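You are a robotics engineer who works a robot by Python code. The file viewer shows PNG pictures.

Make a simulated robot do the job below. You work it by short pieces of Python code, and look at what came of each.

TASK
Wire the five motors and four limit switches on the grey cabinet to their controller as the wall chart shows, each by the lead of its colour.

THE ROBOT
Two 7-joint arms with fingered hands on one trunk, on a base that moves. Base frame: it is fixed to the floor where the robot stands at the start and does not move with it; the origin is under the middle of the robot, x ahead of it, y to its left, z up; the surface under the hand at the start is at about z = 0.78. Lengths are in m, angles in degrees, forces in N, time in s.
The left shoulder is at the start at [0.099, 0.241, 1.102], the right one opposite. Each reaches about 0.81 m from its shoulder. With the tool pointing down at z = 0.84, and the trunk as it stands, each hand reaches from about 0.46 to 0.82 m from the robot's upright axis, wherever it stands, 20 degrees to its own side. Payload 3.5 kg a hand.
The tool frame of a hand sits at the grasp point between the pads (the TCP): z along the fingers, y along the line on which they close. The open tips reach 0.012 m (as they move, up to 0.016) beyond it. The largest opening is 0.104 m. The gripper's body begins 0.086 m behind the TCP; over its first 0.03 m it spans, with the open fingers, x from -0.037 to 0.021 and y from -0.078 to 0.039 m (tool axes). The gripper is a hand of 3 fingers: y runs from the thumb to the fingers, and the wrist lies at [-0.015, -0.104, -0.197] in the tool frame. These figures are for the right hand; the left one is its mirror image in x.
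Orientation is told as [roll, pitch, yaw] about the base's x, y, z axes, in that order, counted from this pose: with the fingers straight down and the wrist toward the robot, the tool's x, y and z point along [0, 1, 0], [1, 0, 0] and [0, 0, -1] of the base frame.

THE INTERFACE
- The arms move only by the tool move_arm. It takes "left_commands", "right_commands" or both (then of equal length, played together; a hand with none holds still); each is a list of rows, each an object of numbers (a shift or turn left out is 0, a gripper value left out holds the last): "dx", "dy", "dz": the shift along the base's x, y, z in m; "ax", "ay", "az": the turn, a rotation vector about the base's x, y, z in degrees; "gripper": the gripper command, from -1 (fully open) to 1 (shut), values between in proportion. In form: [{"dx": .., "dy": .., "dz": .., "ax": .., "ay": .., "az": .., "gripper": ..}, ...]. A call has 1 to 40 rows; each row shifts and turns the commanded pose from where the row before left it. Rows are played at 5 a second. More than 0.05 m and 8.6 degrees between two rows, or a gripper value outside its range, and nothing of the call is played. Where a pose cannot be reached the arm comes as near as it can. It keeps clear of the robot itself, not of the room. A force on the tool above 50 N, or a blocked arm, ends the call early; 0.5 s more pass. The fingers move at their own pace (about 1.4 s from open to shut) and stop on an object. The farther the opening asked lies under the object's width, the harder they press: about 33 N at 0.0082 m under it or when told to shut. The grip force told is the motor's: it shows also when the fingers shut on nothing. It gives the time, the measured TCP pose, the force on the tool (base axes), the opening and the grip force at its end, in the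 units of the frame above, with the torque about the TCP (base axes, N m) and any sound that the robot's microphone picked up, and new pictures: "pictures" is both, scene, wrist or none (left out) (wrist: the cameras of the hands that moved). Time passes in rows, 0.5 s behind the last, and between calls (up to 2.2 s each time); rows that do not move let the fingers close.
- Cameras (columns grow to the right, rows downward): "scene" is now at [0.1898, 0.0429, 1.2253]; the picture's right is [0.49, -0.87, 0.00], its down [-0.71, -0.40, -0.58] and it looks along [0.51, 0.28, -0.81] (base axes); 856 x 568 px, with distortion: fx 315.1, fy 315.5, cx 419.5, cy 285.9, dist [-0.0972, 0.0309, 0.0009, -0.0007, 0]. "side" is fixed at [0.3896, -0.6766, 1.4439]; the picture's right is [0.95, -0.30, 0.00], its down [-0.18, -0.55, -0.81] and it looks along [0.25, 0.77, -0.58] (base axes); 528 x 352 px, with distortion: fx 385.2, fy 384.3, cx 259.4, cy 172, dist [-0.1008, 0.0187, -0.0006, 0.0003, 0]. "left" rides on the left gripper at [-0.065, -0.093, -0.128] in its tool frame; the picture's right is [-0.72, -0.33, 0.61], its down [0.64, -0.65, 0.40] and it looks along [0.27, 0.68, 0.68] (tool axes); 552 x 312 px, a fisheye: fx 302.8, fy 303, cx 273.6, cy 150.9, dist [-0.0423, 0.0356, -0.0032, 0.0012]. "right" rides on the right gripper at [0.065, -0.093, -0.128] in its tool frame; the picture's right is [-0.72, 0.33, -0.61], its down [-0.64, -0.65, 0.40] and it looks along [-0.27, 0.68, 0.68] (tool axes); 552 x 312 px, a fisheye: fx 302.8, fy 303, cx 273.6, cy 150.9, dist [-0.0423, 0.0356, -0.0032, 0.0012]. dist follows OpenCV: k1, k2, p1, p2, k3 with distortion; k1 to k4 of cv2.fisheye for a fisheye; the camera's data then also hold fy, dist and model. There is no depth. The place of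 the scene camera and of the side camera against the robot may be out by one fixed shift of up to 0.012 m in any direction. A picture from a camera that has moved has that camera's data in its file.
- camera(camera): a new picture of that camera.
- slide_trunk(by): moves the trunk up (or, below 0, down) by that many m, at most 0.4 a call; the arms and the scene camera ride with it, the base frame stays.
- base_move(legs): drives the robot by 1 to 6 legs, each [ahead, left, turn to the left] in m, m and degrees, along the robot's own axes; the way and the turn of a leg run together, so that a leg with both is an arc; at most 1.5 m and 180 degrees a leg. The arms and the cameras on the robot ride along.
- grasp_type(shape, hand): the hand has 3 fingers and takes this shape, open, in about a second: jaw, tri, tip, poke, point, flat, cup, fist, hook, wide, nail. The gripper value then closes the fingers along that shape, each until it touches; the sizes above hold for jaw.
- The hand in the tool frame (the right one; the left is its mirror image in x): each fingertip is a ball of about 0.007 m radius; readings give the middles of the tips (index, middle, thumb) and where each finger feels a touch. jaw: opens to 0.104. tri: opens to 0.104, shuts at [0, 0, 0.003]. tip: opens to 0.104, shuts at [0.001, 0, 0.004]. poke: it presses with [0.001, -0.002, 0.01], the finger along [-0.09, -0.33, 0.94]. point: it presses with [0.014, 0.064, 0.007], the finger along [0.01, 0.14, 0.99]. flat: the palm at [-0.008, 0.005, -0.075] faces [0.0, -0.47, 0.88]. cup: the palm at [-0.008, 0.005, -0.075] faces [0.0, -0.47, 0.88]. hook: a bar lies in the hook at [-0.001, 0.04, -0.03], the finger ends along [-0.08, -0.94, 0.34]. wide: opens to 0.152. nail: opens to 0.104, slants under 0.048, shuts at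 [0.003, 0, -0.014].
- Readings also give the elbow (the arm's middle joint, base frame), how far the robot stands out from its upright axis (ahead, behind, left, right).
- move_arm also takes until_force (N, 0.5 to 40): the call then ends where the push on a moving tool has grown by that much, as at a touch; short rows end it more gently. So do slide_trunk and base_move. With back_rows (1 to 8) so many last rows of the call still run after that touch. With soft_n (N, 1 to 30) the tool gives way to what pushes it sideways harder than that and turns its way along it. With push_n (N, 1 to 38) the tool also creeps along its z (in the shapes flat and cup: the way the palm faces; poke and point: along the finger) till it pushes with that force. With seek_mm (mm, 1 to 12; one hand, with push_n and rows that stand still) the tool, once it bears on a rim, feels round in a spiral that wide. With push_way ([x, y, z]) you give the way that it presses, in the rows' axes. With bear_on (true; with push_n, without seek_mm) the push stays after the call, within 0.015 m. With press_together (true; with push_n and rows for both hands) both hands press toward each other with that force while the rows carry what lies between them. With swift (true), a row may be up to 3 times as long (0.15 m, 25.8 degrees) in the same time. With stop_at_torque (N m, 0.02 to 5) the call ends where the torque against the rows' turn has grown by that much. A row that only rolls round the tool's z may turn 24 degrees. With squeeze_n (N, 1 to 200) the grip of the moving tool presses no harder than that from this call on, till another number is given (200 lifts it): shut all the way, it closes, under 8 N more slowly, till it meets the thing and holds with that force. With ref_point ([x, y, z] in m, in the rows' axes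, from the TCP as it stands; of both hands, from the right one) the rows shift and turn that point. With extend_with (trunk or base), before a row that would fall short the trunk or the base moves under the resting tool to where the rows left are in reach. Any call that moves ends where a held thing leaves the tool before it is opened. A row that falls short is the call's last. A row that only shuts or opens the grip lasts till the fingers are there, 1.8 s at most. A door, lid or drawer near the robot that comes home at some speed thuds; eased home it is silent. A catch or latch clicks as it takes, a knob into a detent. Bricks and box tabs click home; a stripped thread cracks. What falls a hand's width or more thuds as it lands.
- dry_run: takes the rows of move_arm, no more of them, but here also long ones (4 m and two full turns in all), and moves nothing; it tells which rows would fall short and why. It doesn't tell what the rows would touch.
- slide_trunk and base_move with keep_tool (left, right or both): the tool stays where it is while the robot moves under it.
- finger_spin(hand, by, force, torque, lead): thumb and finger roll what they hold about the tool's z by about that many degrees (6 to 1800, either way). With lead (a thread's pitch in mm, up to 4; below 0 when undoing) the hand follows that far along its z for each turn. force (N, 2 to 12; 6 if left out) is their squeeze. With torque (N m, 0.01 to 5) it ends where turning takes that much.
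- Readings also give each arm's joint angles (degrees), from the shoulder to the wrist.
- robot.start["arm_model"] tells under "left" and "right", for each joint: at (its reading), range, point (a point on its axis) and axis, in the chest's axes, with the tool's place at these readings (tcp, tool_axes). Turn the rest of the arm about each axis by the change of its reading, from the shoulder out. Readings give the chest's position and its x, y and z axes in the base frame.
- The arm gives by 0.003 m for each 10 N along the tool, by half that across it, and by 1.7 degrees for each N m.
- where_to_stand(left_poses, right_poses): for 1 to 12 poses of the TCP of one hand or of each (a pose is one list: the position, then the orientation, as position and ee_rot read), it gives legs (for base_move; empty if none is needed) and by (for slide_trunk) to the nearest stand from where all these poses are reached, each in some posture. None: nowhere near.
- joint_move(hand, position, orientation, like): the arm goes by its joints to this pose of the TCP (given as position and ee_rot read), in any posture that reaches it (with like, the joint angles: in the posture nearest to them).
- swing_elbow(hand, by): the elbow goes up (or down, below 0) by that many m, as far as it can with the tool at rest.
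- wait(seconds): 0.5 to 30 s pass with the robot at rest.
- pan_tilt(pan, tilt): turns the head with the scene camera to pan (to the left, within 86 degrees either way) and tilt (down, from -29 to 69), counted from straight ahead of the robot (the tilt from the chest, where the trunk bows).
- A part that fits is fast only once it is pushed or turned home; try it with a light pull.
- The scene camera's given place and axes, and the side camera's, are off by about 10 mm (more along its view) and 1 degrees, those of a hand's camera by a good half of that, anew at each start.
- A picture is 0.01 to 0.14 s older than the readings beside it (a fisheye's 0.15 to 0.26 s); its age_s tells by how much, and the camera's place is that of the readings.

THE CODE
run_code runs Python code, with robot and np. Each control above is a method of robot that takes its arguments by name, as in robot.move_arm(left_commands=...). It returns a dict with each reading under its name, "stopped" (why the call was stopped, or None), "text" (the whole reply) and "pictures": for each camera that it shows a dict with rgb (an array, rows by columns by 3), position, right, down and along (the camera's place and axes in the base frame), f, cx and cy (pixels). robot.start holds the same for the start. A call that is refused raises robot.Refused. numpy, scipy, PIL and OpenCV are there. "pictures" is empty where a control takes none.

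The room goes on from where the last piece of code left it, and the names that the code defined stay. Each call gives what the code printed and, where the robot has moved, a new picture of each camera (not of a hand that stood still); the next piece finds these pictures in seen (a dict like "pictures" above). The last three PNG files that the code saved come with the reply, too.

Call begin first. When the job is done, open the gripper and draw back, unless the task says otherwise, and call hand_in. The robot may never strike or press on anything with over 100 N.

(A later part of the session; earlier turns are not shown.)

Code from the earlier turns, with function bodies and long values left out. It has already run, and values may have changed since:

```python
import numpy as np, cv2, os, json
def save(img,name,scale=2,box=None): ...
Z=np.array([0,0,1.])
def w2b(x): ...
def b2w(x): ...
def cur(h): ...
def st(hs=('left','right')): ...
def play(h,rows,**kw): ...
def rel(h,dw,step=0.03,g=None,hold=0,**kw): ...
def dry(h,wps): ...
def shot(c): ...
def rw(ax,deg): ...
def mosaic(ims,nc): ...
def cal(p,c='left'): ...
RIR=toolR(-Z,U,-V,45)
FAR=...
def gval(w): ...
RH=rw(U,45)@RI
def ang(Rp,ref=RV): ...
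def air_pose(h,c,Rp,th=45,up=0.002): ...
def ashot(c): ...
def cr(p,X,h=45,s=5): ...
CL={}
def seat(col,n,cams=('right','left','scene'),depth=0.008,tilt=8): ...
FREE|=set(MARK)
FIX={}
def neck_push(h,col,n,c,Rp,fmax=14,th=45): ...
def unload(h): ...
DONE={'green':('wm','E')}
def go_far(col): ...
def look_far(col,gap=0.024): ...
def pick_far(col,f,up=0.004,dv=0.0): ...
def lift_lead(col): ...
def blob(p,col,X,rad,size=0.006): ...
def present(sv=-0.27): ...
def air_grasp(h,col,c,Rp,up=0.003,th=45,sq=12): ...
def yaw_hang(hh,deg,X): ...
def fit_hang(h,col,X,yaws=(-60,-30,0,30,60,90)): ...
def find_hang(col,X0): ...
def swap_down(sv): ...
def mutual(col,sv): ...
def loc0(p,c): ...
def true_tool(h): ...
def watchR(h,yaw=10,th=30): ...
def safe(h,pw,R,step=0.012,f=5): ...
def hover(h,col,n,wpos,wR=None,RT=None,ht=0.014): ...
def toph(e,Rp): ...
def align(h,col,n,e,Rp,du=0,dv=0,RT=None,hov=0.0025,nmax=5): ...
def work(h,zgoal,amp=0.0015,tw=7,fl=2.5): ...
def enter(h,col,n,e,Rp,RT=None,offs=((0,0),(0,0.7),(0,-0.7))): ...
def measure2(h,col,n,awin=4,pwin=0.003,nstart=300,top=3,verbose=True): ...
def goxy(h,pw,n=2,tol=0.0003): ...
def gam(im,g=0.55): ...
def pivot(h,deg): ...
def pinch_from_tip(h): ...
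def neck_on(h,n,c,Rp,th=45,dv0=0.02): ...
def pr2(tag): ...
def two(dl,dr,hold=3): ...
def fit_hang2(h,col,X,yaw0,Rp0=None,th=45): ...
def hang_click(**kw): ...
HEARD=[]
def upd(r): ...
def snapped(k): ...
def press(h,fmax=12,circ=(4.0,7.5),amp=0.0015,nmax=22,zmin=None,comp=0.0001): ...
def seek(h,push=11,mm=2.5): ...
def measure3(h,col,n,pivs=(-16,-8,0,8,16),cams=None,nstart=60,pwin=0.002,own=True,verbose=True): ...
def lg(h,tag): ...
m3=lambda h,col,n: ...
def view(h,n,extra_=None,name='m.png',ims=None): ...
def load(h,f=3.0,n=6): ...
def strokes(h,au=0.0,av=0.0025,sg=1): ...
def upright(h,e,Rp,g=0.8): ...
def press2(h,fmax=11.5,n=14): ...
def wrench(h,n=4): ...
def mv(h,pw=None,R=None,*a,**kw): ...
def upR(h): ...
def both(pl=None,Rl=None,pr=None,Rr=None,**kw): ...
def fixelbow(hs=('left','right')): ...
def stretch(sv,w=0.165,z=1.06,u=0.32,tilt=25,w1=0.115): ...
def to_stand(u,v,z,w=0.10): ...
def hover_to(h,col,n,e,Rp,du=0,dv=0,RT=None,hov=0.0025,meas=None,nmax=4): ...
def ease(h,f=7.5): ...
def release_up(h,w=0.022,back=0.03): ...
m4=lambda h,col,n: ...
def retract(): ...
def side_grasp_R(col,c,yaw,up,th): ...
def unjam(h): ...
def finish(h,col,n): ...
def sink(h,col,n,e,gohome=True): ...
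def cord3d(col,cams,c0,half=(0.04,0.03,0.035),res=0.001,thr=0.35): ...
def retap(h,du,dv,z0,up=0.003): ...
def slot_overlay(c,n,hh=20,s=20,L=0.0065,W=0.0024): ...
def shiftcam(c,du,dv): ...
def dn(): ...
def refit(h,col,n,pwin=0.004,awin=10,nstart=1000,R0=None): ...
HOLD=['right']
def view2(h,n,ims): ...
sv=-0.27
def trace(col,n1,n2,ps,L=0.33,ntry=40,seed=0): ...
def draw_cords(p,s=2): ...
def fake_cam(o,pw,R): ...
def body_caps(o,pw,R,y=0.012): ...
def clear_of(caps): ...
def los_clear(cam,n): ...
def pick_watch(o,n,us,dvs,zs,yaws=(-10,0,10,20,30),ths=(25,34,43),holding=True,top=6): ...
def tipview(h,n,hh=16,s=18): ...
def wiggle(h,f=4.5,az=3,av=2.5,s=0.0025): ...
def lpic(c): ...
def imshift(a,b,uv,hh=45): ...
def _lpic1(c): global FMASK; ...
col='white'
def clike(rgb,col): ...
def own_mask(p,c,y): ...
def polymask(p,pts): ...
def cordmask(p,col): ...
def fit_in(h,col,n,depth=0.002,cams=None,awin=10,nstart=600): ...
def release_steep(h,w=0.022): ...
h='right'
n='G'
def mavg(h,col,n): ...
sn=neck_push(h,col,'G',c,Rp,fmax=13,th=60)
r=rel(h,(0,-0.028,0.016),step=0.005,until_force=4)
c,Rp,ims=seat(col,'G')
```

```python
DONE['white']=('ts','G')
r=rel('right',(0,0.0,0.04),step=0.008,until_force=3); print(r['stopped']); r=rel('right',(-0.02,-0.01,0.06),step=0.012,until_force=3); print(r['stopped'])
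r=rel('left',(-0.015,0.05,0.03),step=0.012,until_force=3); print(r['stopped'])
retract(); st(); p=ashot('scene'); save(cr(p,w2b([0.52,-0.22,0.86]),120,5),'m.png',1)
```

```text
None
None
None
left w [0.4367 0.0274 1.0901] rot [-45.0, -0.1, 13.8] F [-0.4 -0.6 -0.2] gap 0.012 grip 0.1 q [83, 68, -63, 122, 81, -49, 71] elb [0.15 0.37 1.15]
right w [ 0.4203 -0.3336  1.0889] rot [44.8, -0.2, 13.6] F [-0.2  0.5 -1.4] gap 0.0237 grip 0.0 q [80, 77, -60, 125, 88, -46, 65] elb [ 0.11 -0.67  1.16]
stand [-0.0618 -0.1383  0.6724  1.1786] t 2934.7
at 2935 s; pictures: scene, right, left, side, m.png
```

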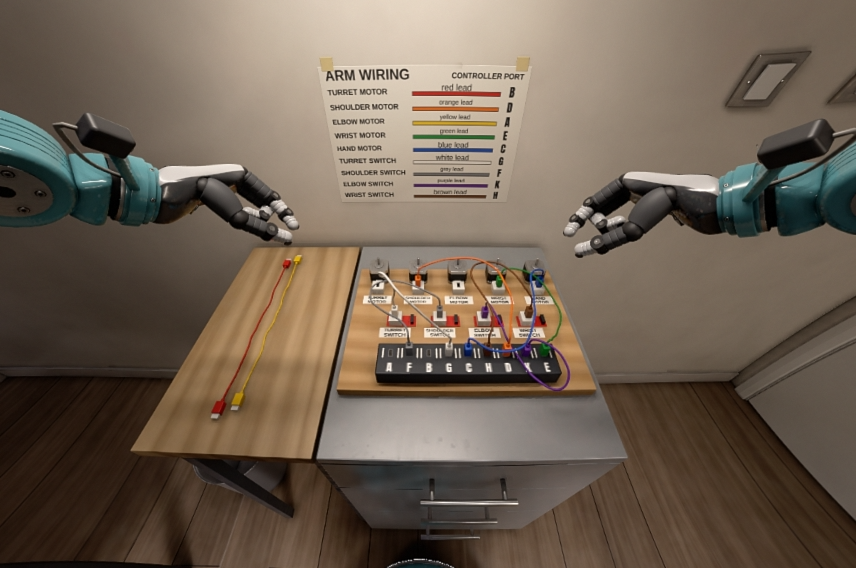

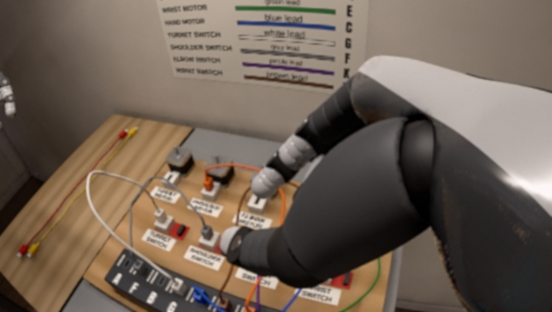

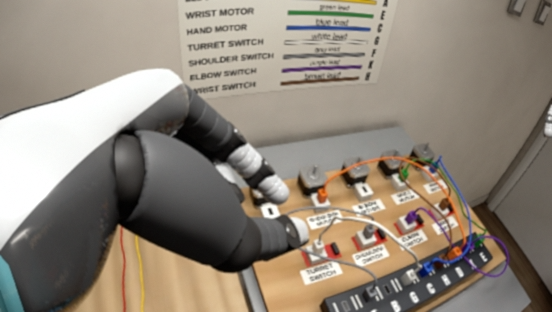

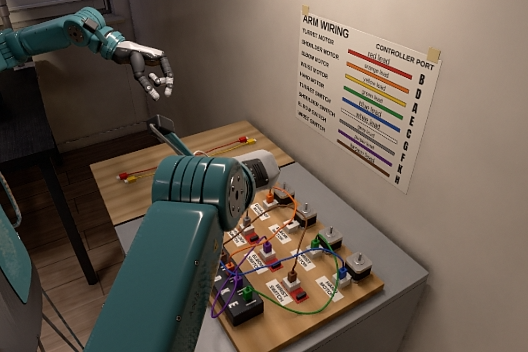

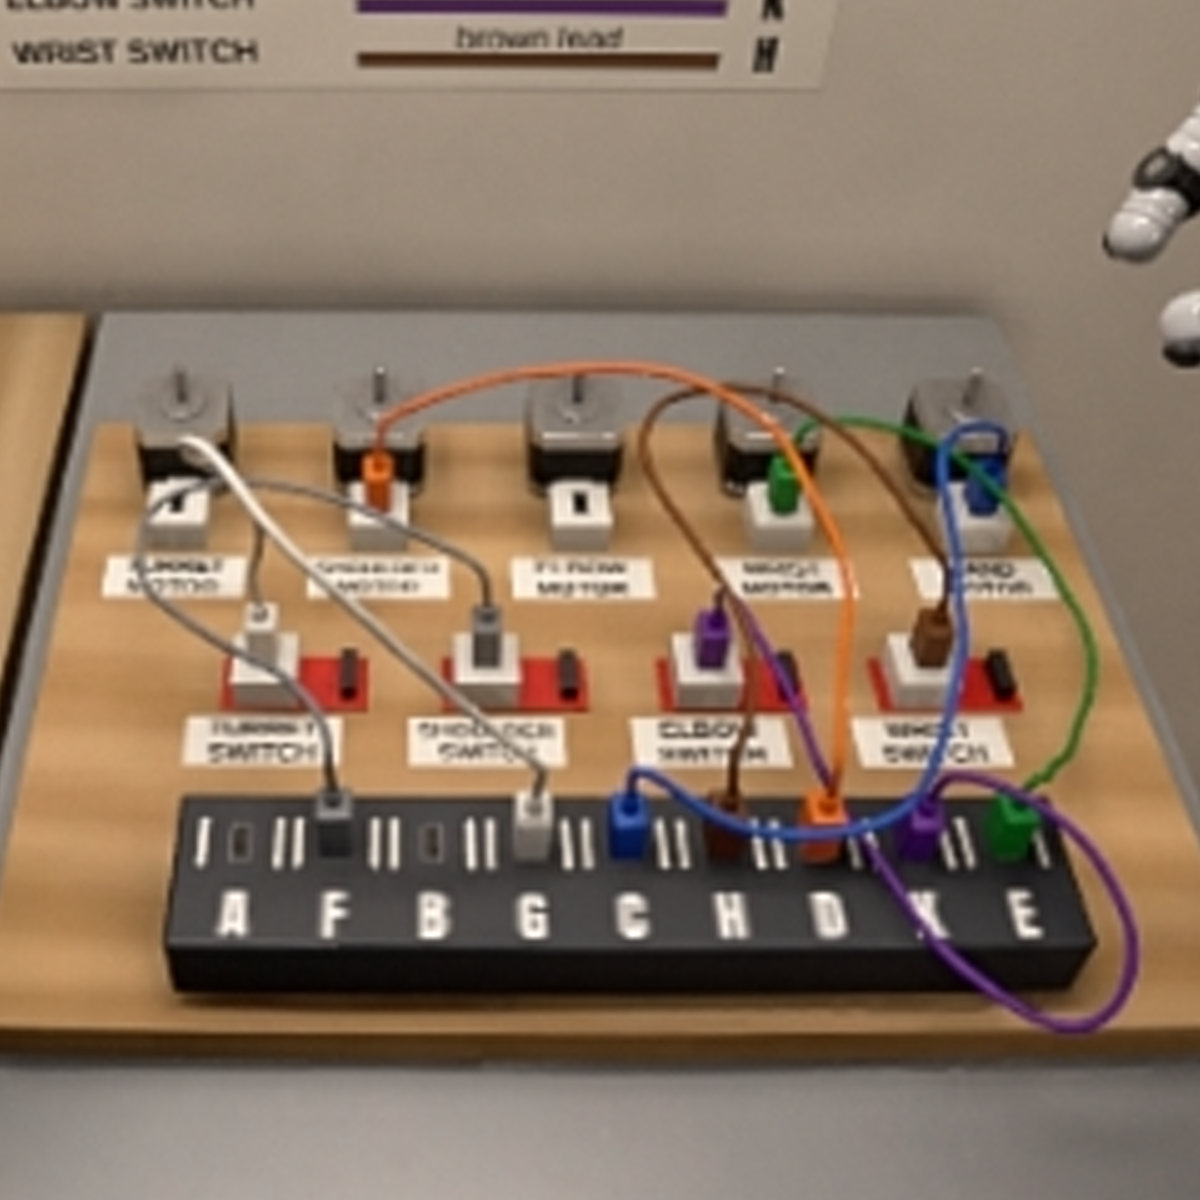

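```python
col='yellow'; play('left',[{'gripper':gval(0.024)},{'dx':0.}]); go_far(col); f=look_far(col,0.021); print(f)
```

```text
left w [0.6026 0.1835 0.9901] rot [44.8, 0.0, -76.7] F [-0.2  0.7  0.4] gap 0.024 grip 0.0 q [41, 81, -16, 114, 87, -49, -58] elb [0.27 0.47 1.07]
right w [ 0.2041 -0.3984  1.0511] rot [45.2, -0.1, -6.7] F [ 0.1 -0.3 -0.4] gap 0.0237 grip 0.0 q [74, 117, -54, 134, 136, -39, 22] elb [-0.22 -0.48  1.17]
stand [ -0.0505   0.009  -19.8276   1.11  ] t 2948.9
[ 0.3747  0.748   0.1873 -0.3208] [ 0.365   0.7468  0.1876 -1.0909]
left w [0.7468 0.1818 0.835 ] rot [45.2, 0.1, -76.6] F [-0.9  0.9  1. ] gap 0.0225 grip 0.0 q [54, 48, -26, 67, 83, -50, -97] elb [0.34 0.35 0.97]
stand [ -0.0504   0.0089 -19.8276   1.1099] t 2952.7
[ 0.3698  0.7474  0.1875 -0.7059]
at 2953 s; pictures: scene, right, left, side, a.png
```

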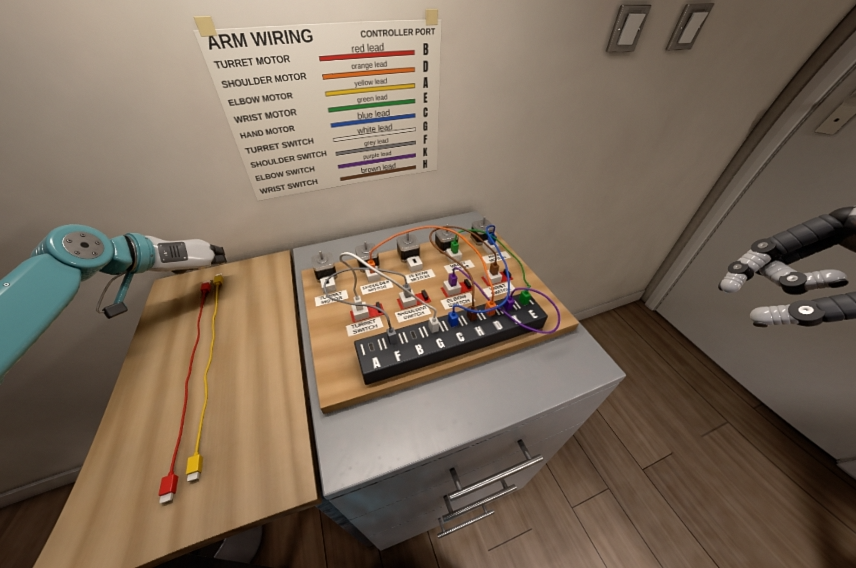

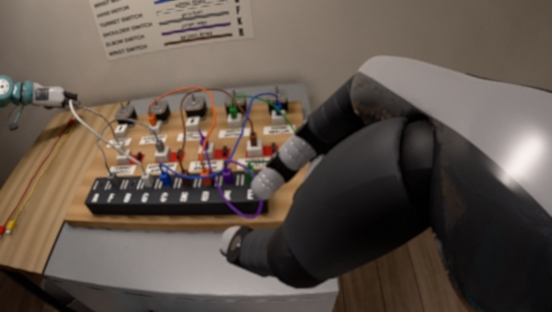

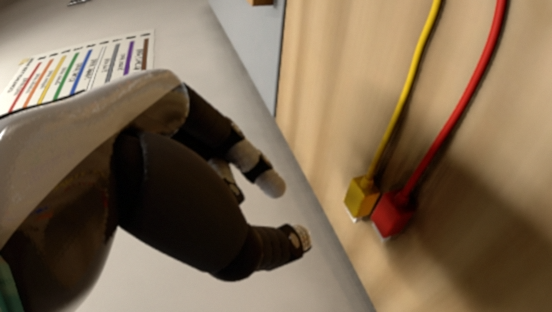

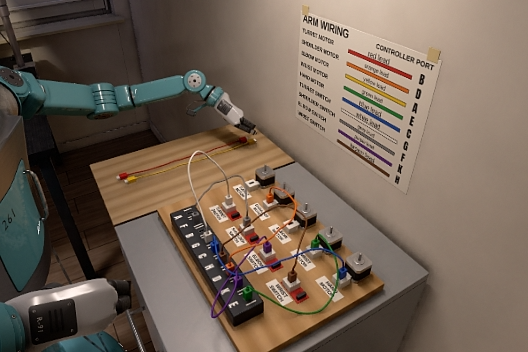

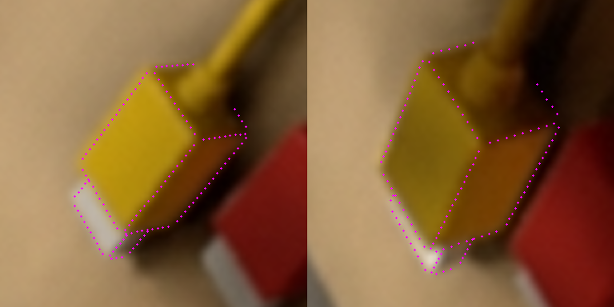

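```python
FAR['yellow']=(0.7474,0.1875); col='red'; f=look_far(col,0.021); print(f)
```

```text
[ 0.3836  0.7295  0.2109 -4.0258] [ 0.3157  0.7322  0.2113 -2.9084]
left w [0.7303 0.2137 0.8337] rot [45.1, -0.1, -76.4] F [-0.6  0.1  0.1] gap 0.0225 grip 0.1 q [49, 52, -22, 71, 87, -50, -98] elb [0.33 0.37 0.97]
stand [ -0.0504   0.009  -19.8276   1.1103] t 2955.3
[ 0.3496  0.7309  0.2111 -3.4671]
at 2955 s; pictures: scene, left, side, a.png
```

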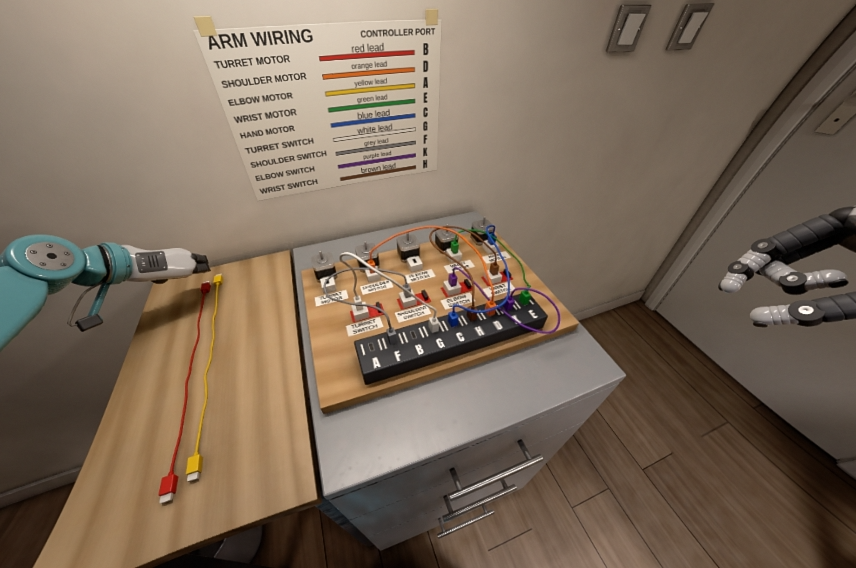

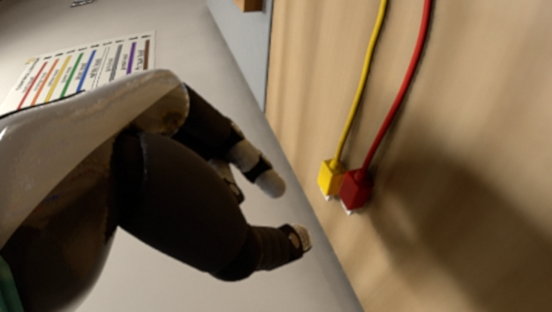

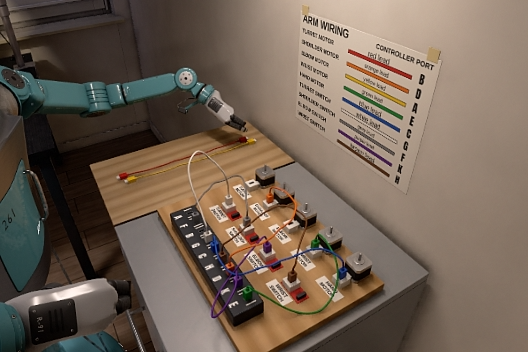

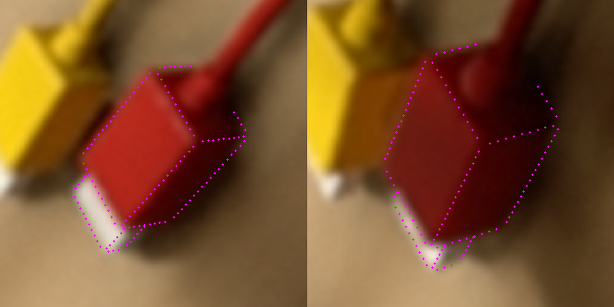

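```python
ok=pick_far(col,f,up=0.0045,dv=0.002); print(ok)
if ok:
    save(ashot('left')['rgb'],'a.png',1.5)
    lift_lead(col); present(sv=sv)
```

```text
left p [0.7253 0.2129 0.7918] F [-0.7 -0.   0.8] gap 0.0221 grip 0.1 tips [0.0004, 0.0165, 0.0039] [0.0002, -0.0184, 0.0036] touch None
left p [0.7234 0.2132 0.8058] F [ 0.1  0.2 -0. ] gap 0.0142 grip 4.8 tips [-0.0011, 0.0125, 0.0043] [0.0004, -0.0135, 0.0016] touch [[-0.0006, 0.0071, 0.0044], None, [0.0005, -0.0073, 0.0018]]
True
left p [0.4886 0.1926 1.293 ] F [-0.1  0.4  0. ] gap 0.0142 grip 4.3 tips [-0.0011, 0.0125, 0.0043] [0.0004, -0.0135, 0.0016] touch [[-0.0013, 0.0072, 0.0036], None, [-0.0002, -0.0077, 0.0017]]
left w [ 0.3305 -0.1713  1.28  ] rot [-0.2, -0.4, 13.3] F [ 0.7 -0.4  0.1] gap 0.0136 grip 4.4 q [103, 24, -65, 97, 65, -104, 64] elb [0.14 0.08 1.35]
right w [ 0.3288 -0.4207  0.9786] rot [44.8, -0.2, 13.3] F [ 0.2  0.3 -0.6] gap 0.0294 grip 0.1 q [43, 54, -58, 103, 63, -30, 56] elb [-0.   -0.73  1.15]
stand [-0.1805 -0.2679  0.3724  1.2908] t 2995.5
at 2995 s; pictures: scene, right, left, side, a.png
```

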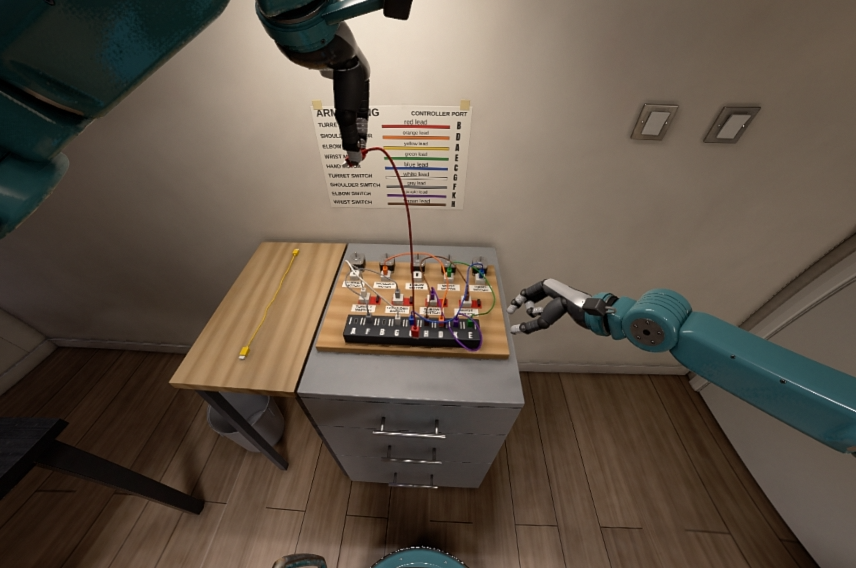

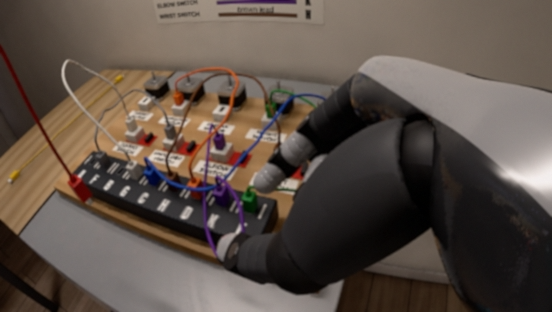

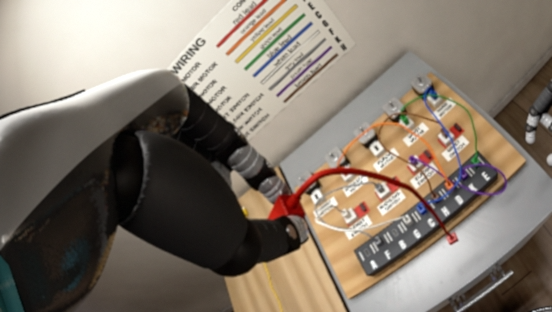

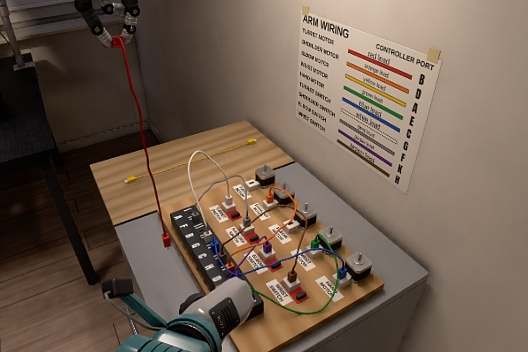

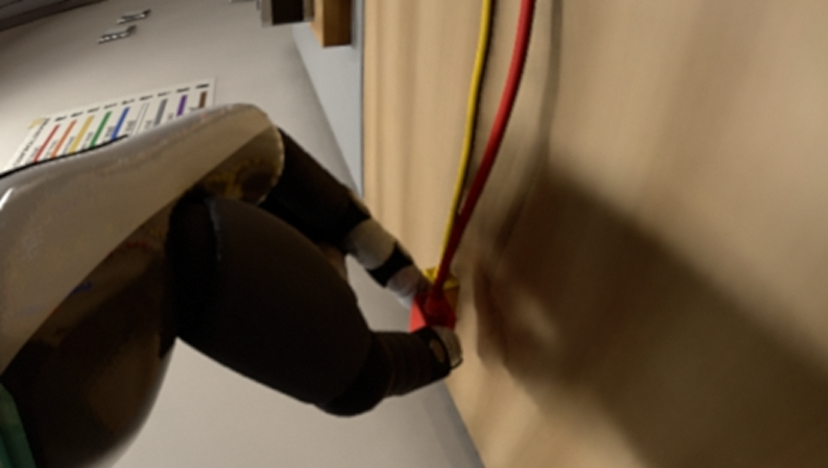

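```python
X=hang_click(right=(80,188),scene=(414,331),left=(452,239))
c,Rp,ims=fit_hang('right',col,X); save(np.hstack(ims),'m.png',1.5)
```

```text
[ 0.3311 -0.2358  0.9295] [array([ 0.3, -0.5]), array([0.2, 0. ]), array([-0.1,  0.5])]
[ 0.3294 -0.2294  0.9255] [ 1.3 -3.1 79.5] [(0.334, 79.5), (0.327, 79.2), (0.325, -99.6), (0.11, -12.9)] [ 0.7 -1. ]
at 2999 s; pictures: scene, right, side, m.png
```

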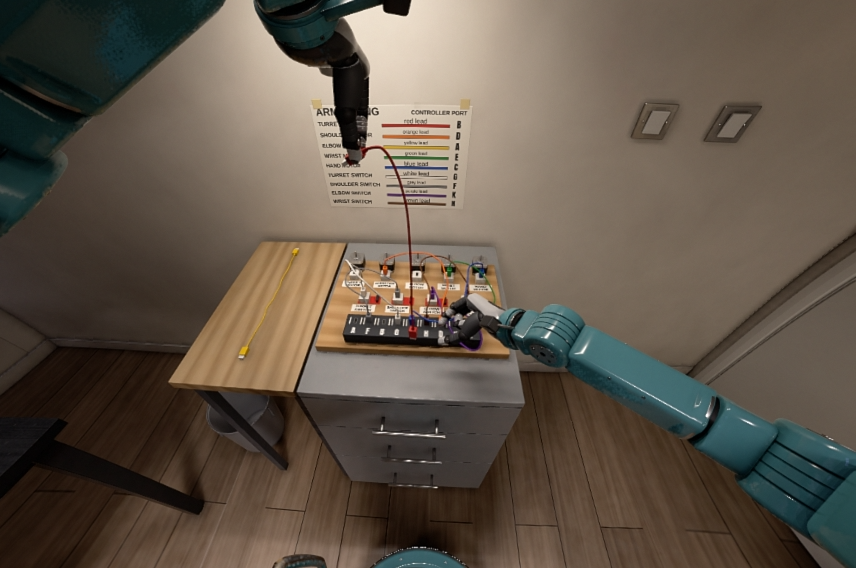

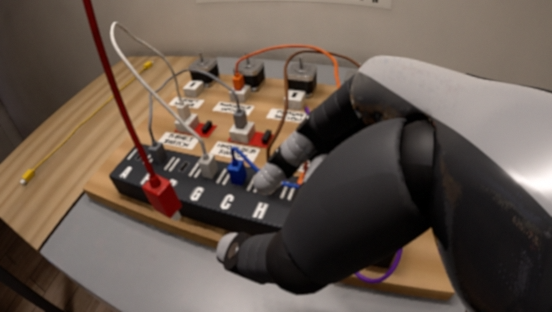

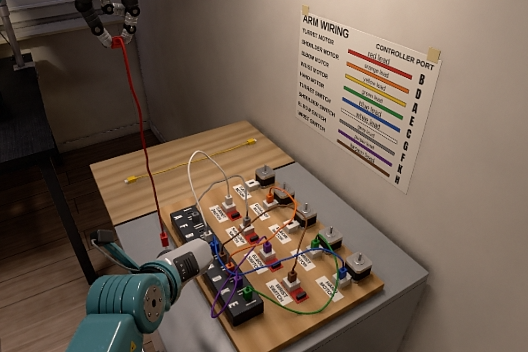

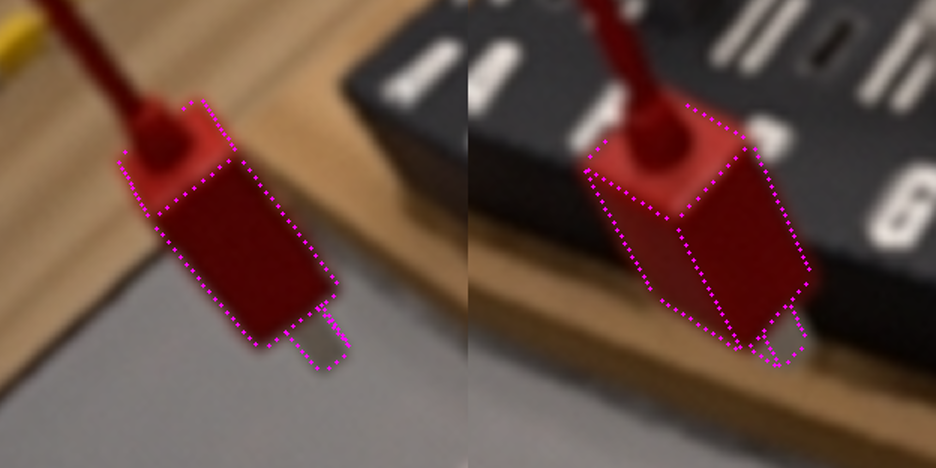

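```python
def side_grasp_R2(col,c,yaw,up,th,cw):
    cw=np.array(cw); sh=cw-b2w(c)
    mv('right',(0.30,-0.40,0.99),rw(Z,-30)@RIR); assert safe('right',np.array([0.27,-0.36,0.98]),rw(Z,-80)@RIR)
    rel('left',sh,step=0.006,hold=1); upd(robot.wait(seconds=9))
    c,Rp,ims=fit_hang2('right',col,c+w2b(sh),yaw); CL['cR']=(c,Rp)
    ok,ims2=air_grasp('right',col,c,Rp,up=up,th=th); print(ok)
    if ok:
        both((0.36,-0.22,1.28),RH,(0.35,-0.35,1.0),rw(Z,-50)@RIR,step=0.015,astep=4); both((0.33,-0.18,1.26),RH,(0.32,-0.36,1.02),RIR,step=0.015,astep=4)
    return ok,ims+ims2
cw=np.array([0.405,-0.335,0.965])
print(dry('left',[(b2w(cur('left')[0])+cw-b2w(c),RH)])['text'][:100])
ok,ims=side_grasp_R2(col,c,-100,0.006,65,cw); save(mosaic(ims,3),'m.png',1); st()
```

```text
every row is in reach
left fingertips at the last pose, as now bent (base frame): [[0.47, -0.175, 1.
[ 0.4017 -0.3347  0.9654] [  1.   -5.  -97.2] [(0.311, -97.2), (0.311, -97.2), (0.31, -97.2)] [ 1.6 -1.5]
right hand would fall short: row 1 (row 1: the arm would meet the robot's body; short by 0.001 m and 7.0 degrees; another posture of the arm reaches the last pose; with extend_with the robot looks for a place from which the rows are in reach)
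right fingertips at the last pose, as now bent (base frame): [[0.468, -0.255, 0.972], [0.433, -0.232, 1.012], [0.463, -0.211, 0.971]]
False
left w [ 0.4045 -0.2755  1.3198] rot [0.0, 0.1, 13.3] F [-0.5 -0.9  0.4] gap 0.0112 grip 4.1 q [114, -2, -73, 52, 66, -93, 50] elb [ 0.14 -0.06  1.4 ]
right w [ 0.353  -0.326   0.9691] rot [45.2, -0.1, -86.5] F [0.6 0.6 0.2] gap 0.0294 grip 0.0 q [43, -11, -54, 70, -32, -116, 153] elb [ 0.06 -0.42  1.07]
stand [-0.1805 -0.2679  0.3724  1.2876] t 3021.9
at 3022 s; pictures: scene, right, left, side, m.png
```

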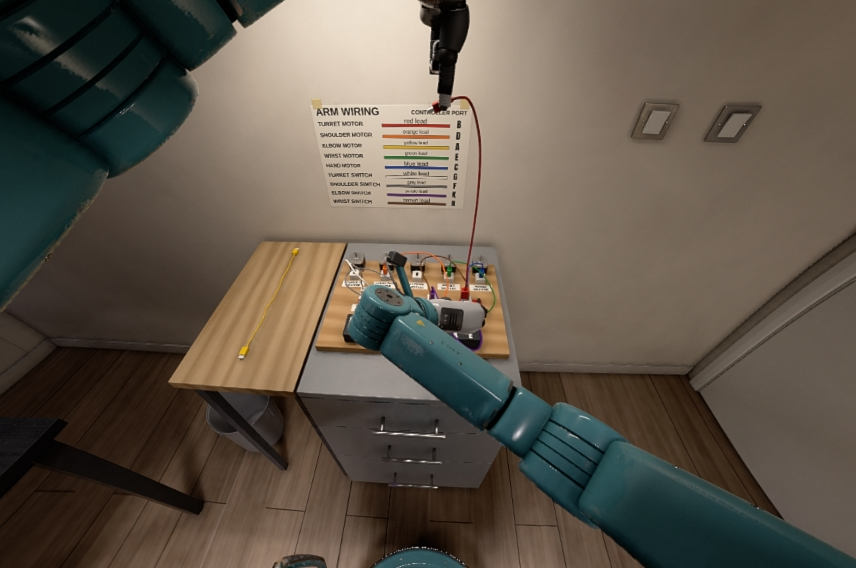

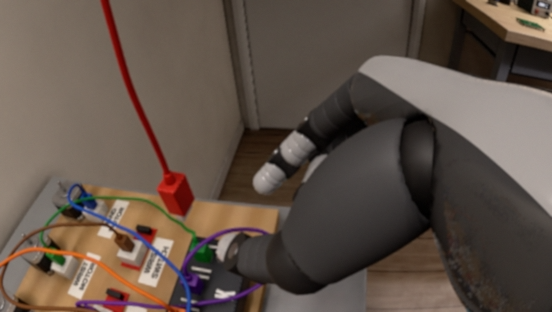

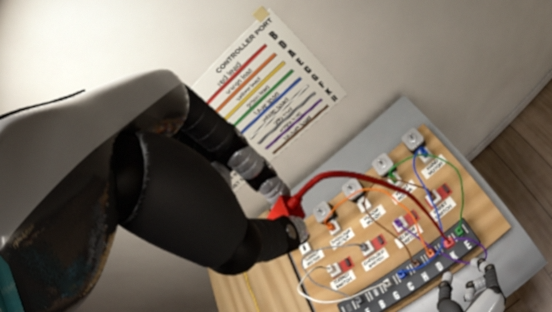

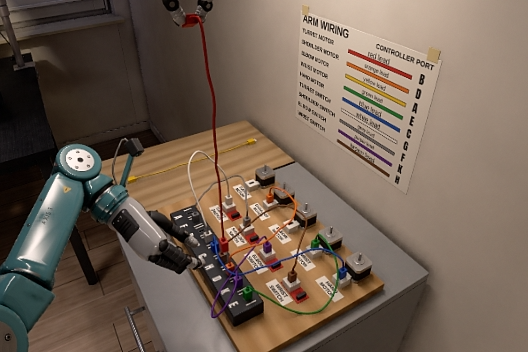

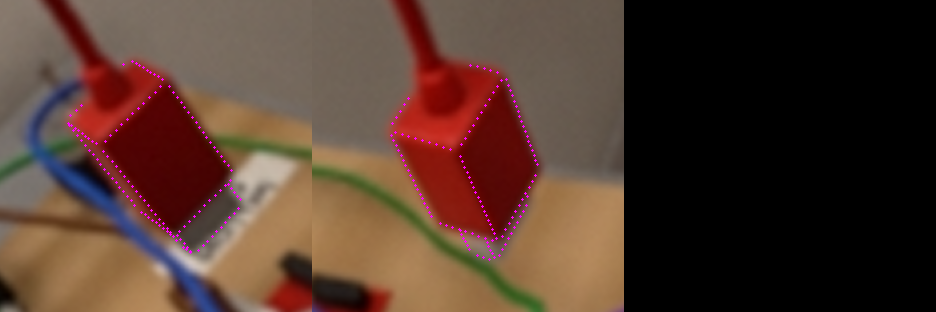

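```python
c,Rp=CL['cR']; pick=None
for th_,dy in((65,4),(63,0),(63,4),(62,4),(62,7),(60,4),(58,4)):
    Rq=rw(Z,dy)@Rp; pg,Rg=air_pose('right',c,Rq,th_,0.006); side=Rg@np.array([0,0,-1.]); side=side-Rq[:,0]*(side@Rq[:,0]); side/=np.linalg.norm(side)
    d=dry('right',[(b2w(pg+0.05*side),Rg),(b2w(pg),Rg)])['text']; print(th_,dy,d[:110].replace('\n',' '))
    if d.startswith('every') and pick is None: pick=(th_,Rq)
if pick:
    ok,ims=air_grasp('right',col,c,pick[1],up=0.006,th=pick[0]); print(ok,pick[0]); save(mosaic(ims,3),'m.png',1)
```

```text
65 4 every row is in reach right fingertips at the last pose, as now bent (base frame): [[0.47, -0.255, 0.972], [0.
63 0 right hand would fall short: row 1 (row 1: the arm would meet the robot's body; short by 0.001 m and 5.0 degre
63 4 every row is in reach right fingertips at the last pose, as now bent (base frame): [[0.47, -0.255, 0.972], [0.
62 4 every row is in reach right fingertips at the last pose, as now bent (base frame): [[0.47, -0.255, 0.972], [0.
62 7 every row is in reach right fingertips at the last pose, as now bent (base frame): [[0.471, -0.255, 0.972], [0
60 4 every row is in reach right fingertips at the last pose, as now bent (base frame): [[0.47, -0.255, 0.972], [0.
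58 4 every row is in reach right fingertips at the last pose, as now bent (base frame): [[0.47, -0.255, 0.972], [0.
near [-1.5 -1.3  0.4] [ -1.4  -3.6 -94.4] 0.298
err mm [ 0.  -1.   0.2] 0.219
right p [ 0.3979 -0.3359  0.9761] F [-0.1 -0.2 -0.7] gap 0.0132 grip 12.4 tips [-0.0002, 0.0128, 0.003] [0.0002, -0.0113, 0.0024] touch [[0.0014, 0.0087, 0.0037], None, [-0.0003, -0.006, 0.0037]]
True 65
at 3028 s; pictures: scene, right, side, m.png
```

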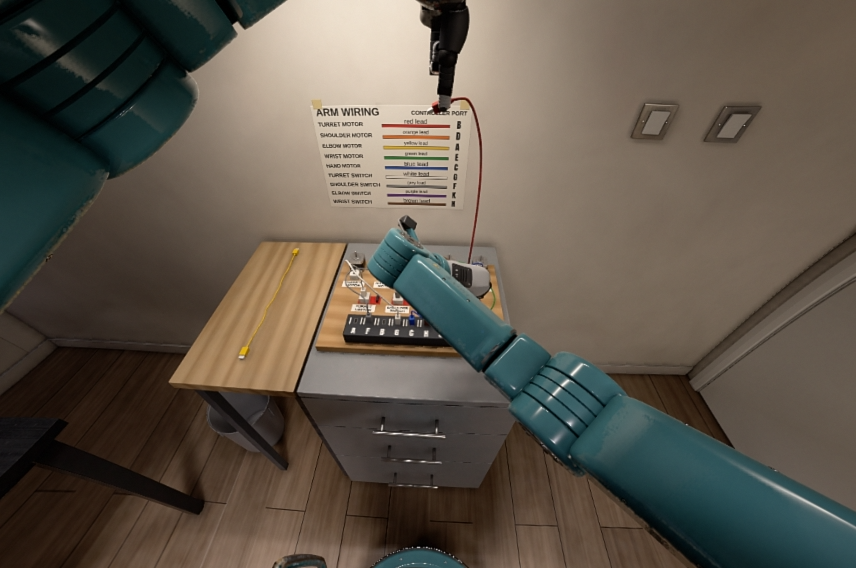

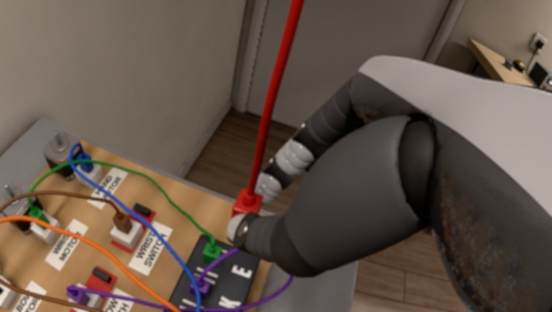

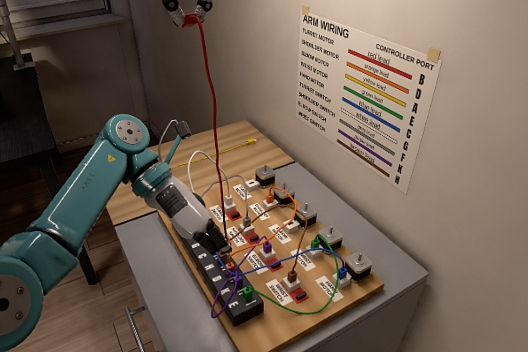

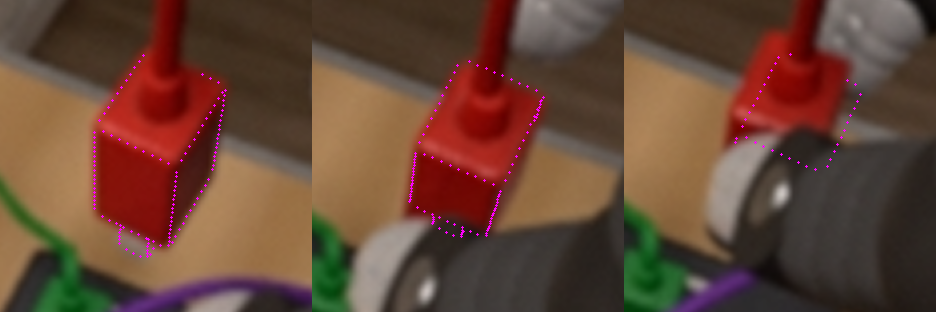

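```python
both((0.36,-0.22,1.28),RH,(0.35,-0.35,1.0),rw(Z,-50)@RIR,step=0.015,astep=4); both((0.33,-0.18,1.26),RH,(0.32,-0.36,1.02),RIR,step=0.015,astep=4)
swap_down(sv)
```

```text
right p [ 0.2991 -0.3588  1.2885] F [ 0.2  0.1 -0. ] gap 0.0132 grip 11.9 tips [-0.0002, 0.0128, 0.003] [0.0002, -0.0113, 0.0024] touch [[0.0016, 0.0084, 0.0034], None, [0.0002, -0.0052, 0.0039]]
right p [ 0.2993 -0.3589  1.2884] F [-0.   0.1 -0.3] gap 0.0133 grip 11.9 tips [-0.0002, 0.0128, 0.003] [0.0008, -0.0104, 0.0036] touch [[0.0014, 0.0085, 0.0034], None, [0.0015, -0.0063, 0.0038]]
at 3054 s; pictures: scene, right, left, side
```

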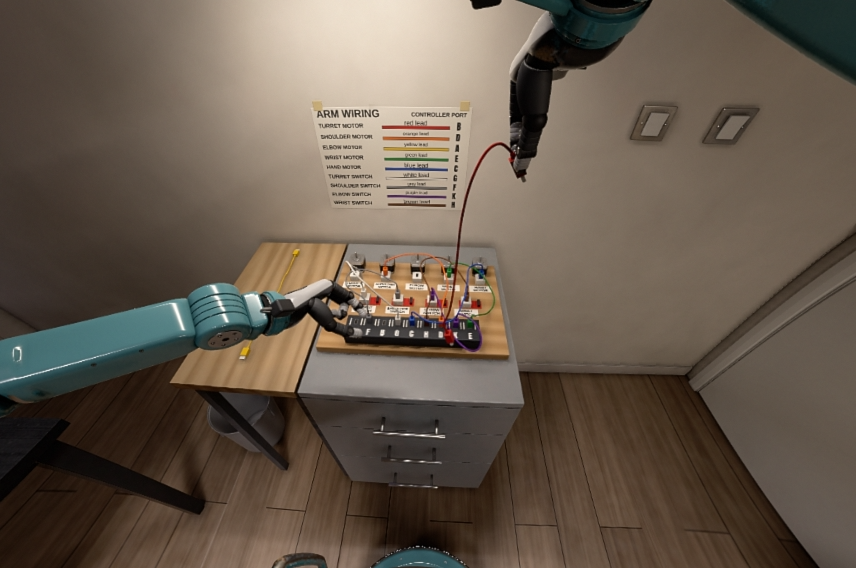

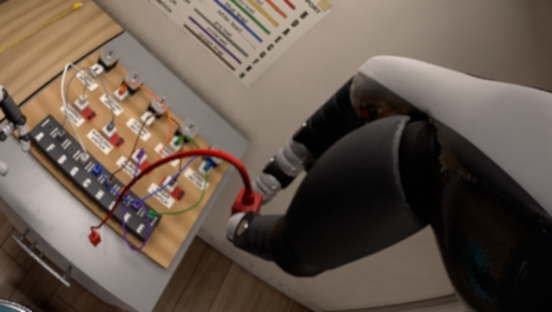

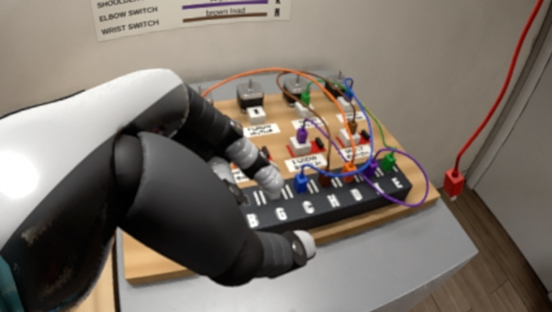

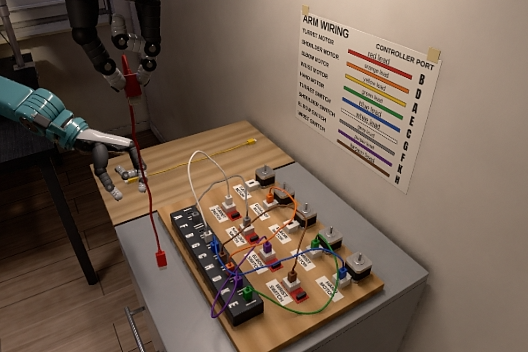

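```python
X=hang_click(left=(453,183),scene=(449,338),right=(95,238))
c,Rp,ims=fit_hang('left',col,X); y=ang(Rp)[2]; ok=False
if -35<y<55:
    ok,ims2=air_grasp('left',col,c,Rp,up=0.0067,th=52); print(ok); ims=ims+ims2
save(mosaic(ims,3),'a.png',1.0)
if ok:
    ims=mutual(col,sv); save(mosaic(ims,3),'m.png',1); print(pinch_from_tip('left'),pinch_from_tip('right'))
```

```text
[ 0.3024 -0.3028  0.9559] [array([-0.4,  2.2]), array([ 0.6, -1.4]), array([-0.6,  0.3])]
[ 0.3033 -0.3055  0.9568] [-23.1   1.7  -6. ] [(0.321, -6.0), (0.321, -6.1), (0.317, -6.1), (0.303, -4.8)] [-1.5  0.5]
near [-0.1  1.2 -2.2] [-23.    1.5  -8.5] 0.306
err mm [ 0.9 -1.1 -0. ] 0.402
left p [ 0.3031 -0.2989  0.9627] F [ 0.2  0.2 -0.5] gap 0.0091 grip 12.0 tips [-0.0018, 0.0098, 0.0037] [0.0003, -0.0146, 0.0035] touch [[-0.0013, 0.0066, 0.0035], None, [0.0001, -0.0091, 0.0027]]
True
unjam left [ 114.   31. -147.  114.  158.   27.   11.] -> [ 46.  50. -74. 103.  62.   2.  75.] -> [ 44.  45. -57. 114.  42. -44.  78.]
left in hand: centre (uvz mm from TCP) [-0.5 -3.9 -3.7] angles [-6.6  3.4 -1.3] tip [ -1.7  -6.2 -23.1] [0.156, 0.144, 0.143, 0.142] [-1.1  1.5 -0.7  0.7]
right in hand: centre (uvz mm from TCP) [ 2.1  6.8 -8. ] angles [13.3  3.8 -0.6] tip [  0.8  11.3 -26.9] [0.113, 0.098, 0.097, 0.051] [ 0.4 -0.3 -1.2 -0.6]
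21.167411449651322 25.84434187089336
at 3077 s; pictures: scene, right, left, side, a.png, m.png
```

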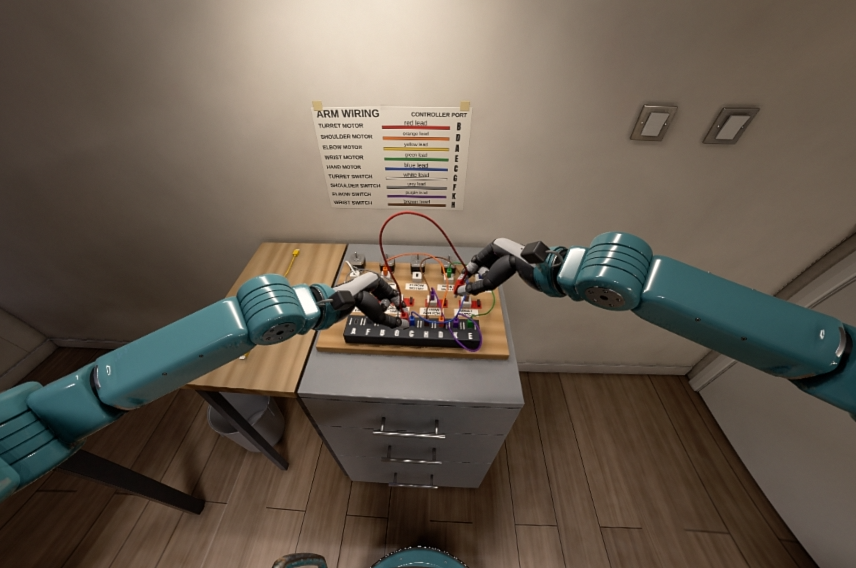

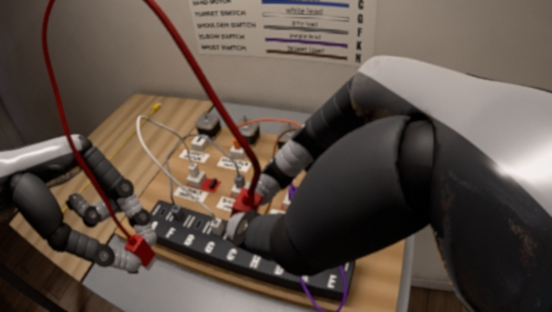

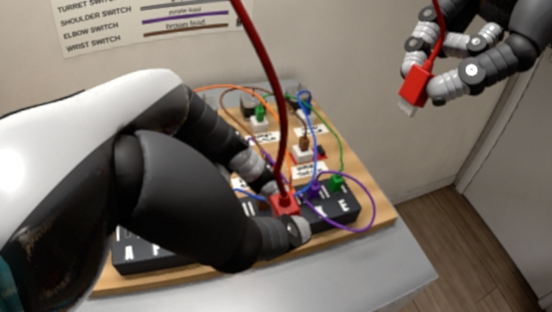

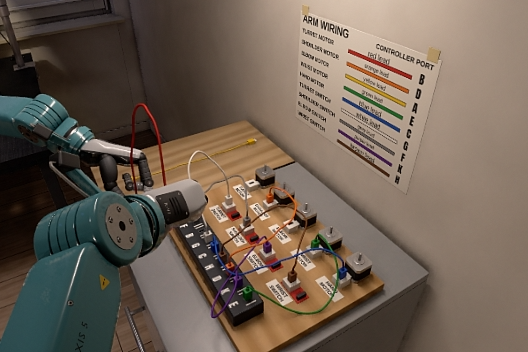

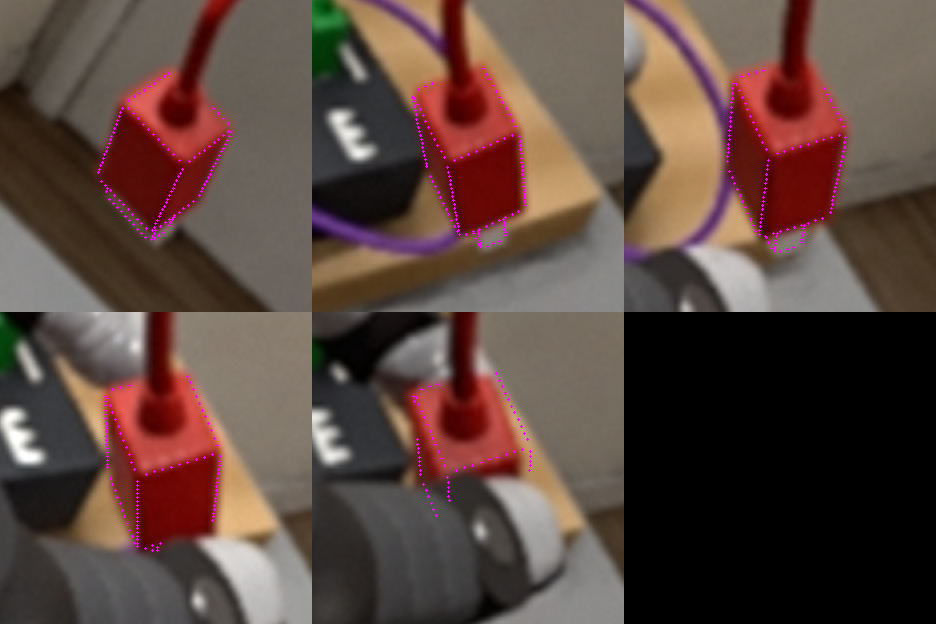

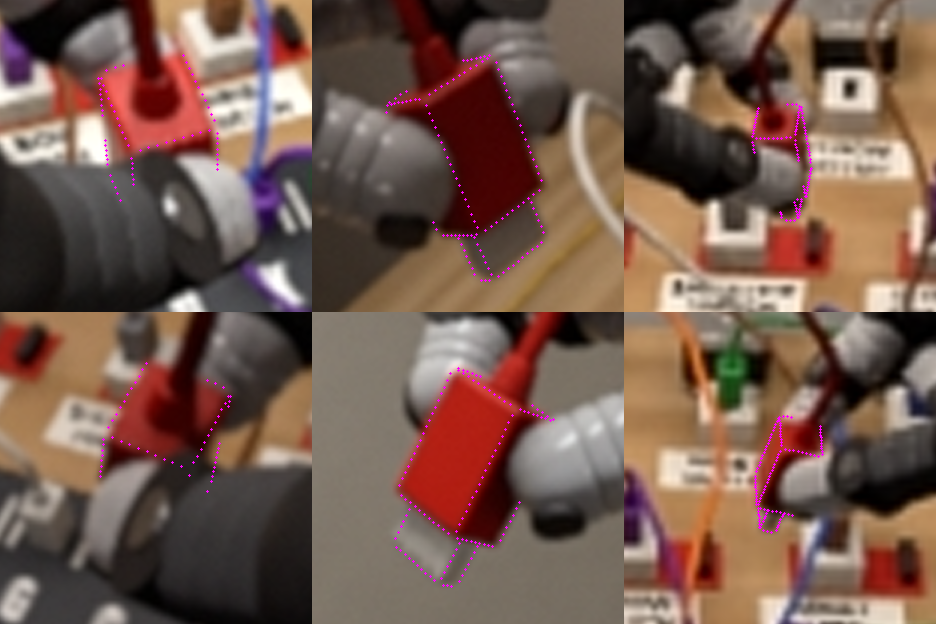

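```python
to_stand(-0.06,-0.10,1.18); FIX.clear(); HOLD[:]=[]
ps=[lpic('scene')[1],_lpic1('left')[1],_lpic1('right')[1],cal(shot('side'),'side')]
save(np.hstack([cv2.resize(ps[0]['rgb'][230:380,350:550],None,fx=4,fy=4,interpolation=cv2.INTER_CUBIC),cv2.resize(ps[3]['rgb'][130:280,150:350],None,fx=4,fy=4,interpolation=cv2.INTER_CUBIC)]),'m.png',1)
```

```text
left w [0.4116 0.0062 1.1003] rot [-45.2, -0.1, 13.3] F [-0.4 -0.   0.3] gap 0.0091 grip 11.9 q [70, 55, -44, 130, 68, -66, 84] elb [0.19 0.38 1.1 ]
right w [ 0.4139 -0.1965  1.1024] rot [44.8, -0.4, 13.2] F [-0.4  0.6 -0.4] gap 0.0116 grip 12.2 q [82, 59, -59, 130, 68, -58, 89] elb [ 0.19 -0.59  1.14]
stand [-0.0574 -0.097   0.2724  1.1817] t 3084.9
at 3085 s; pictures: scene, right, left, side, m.png
```

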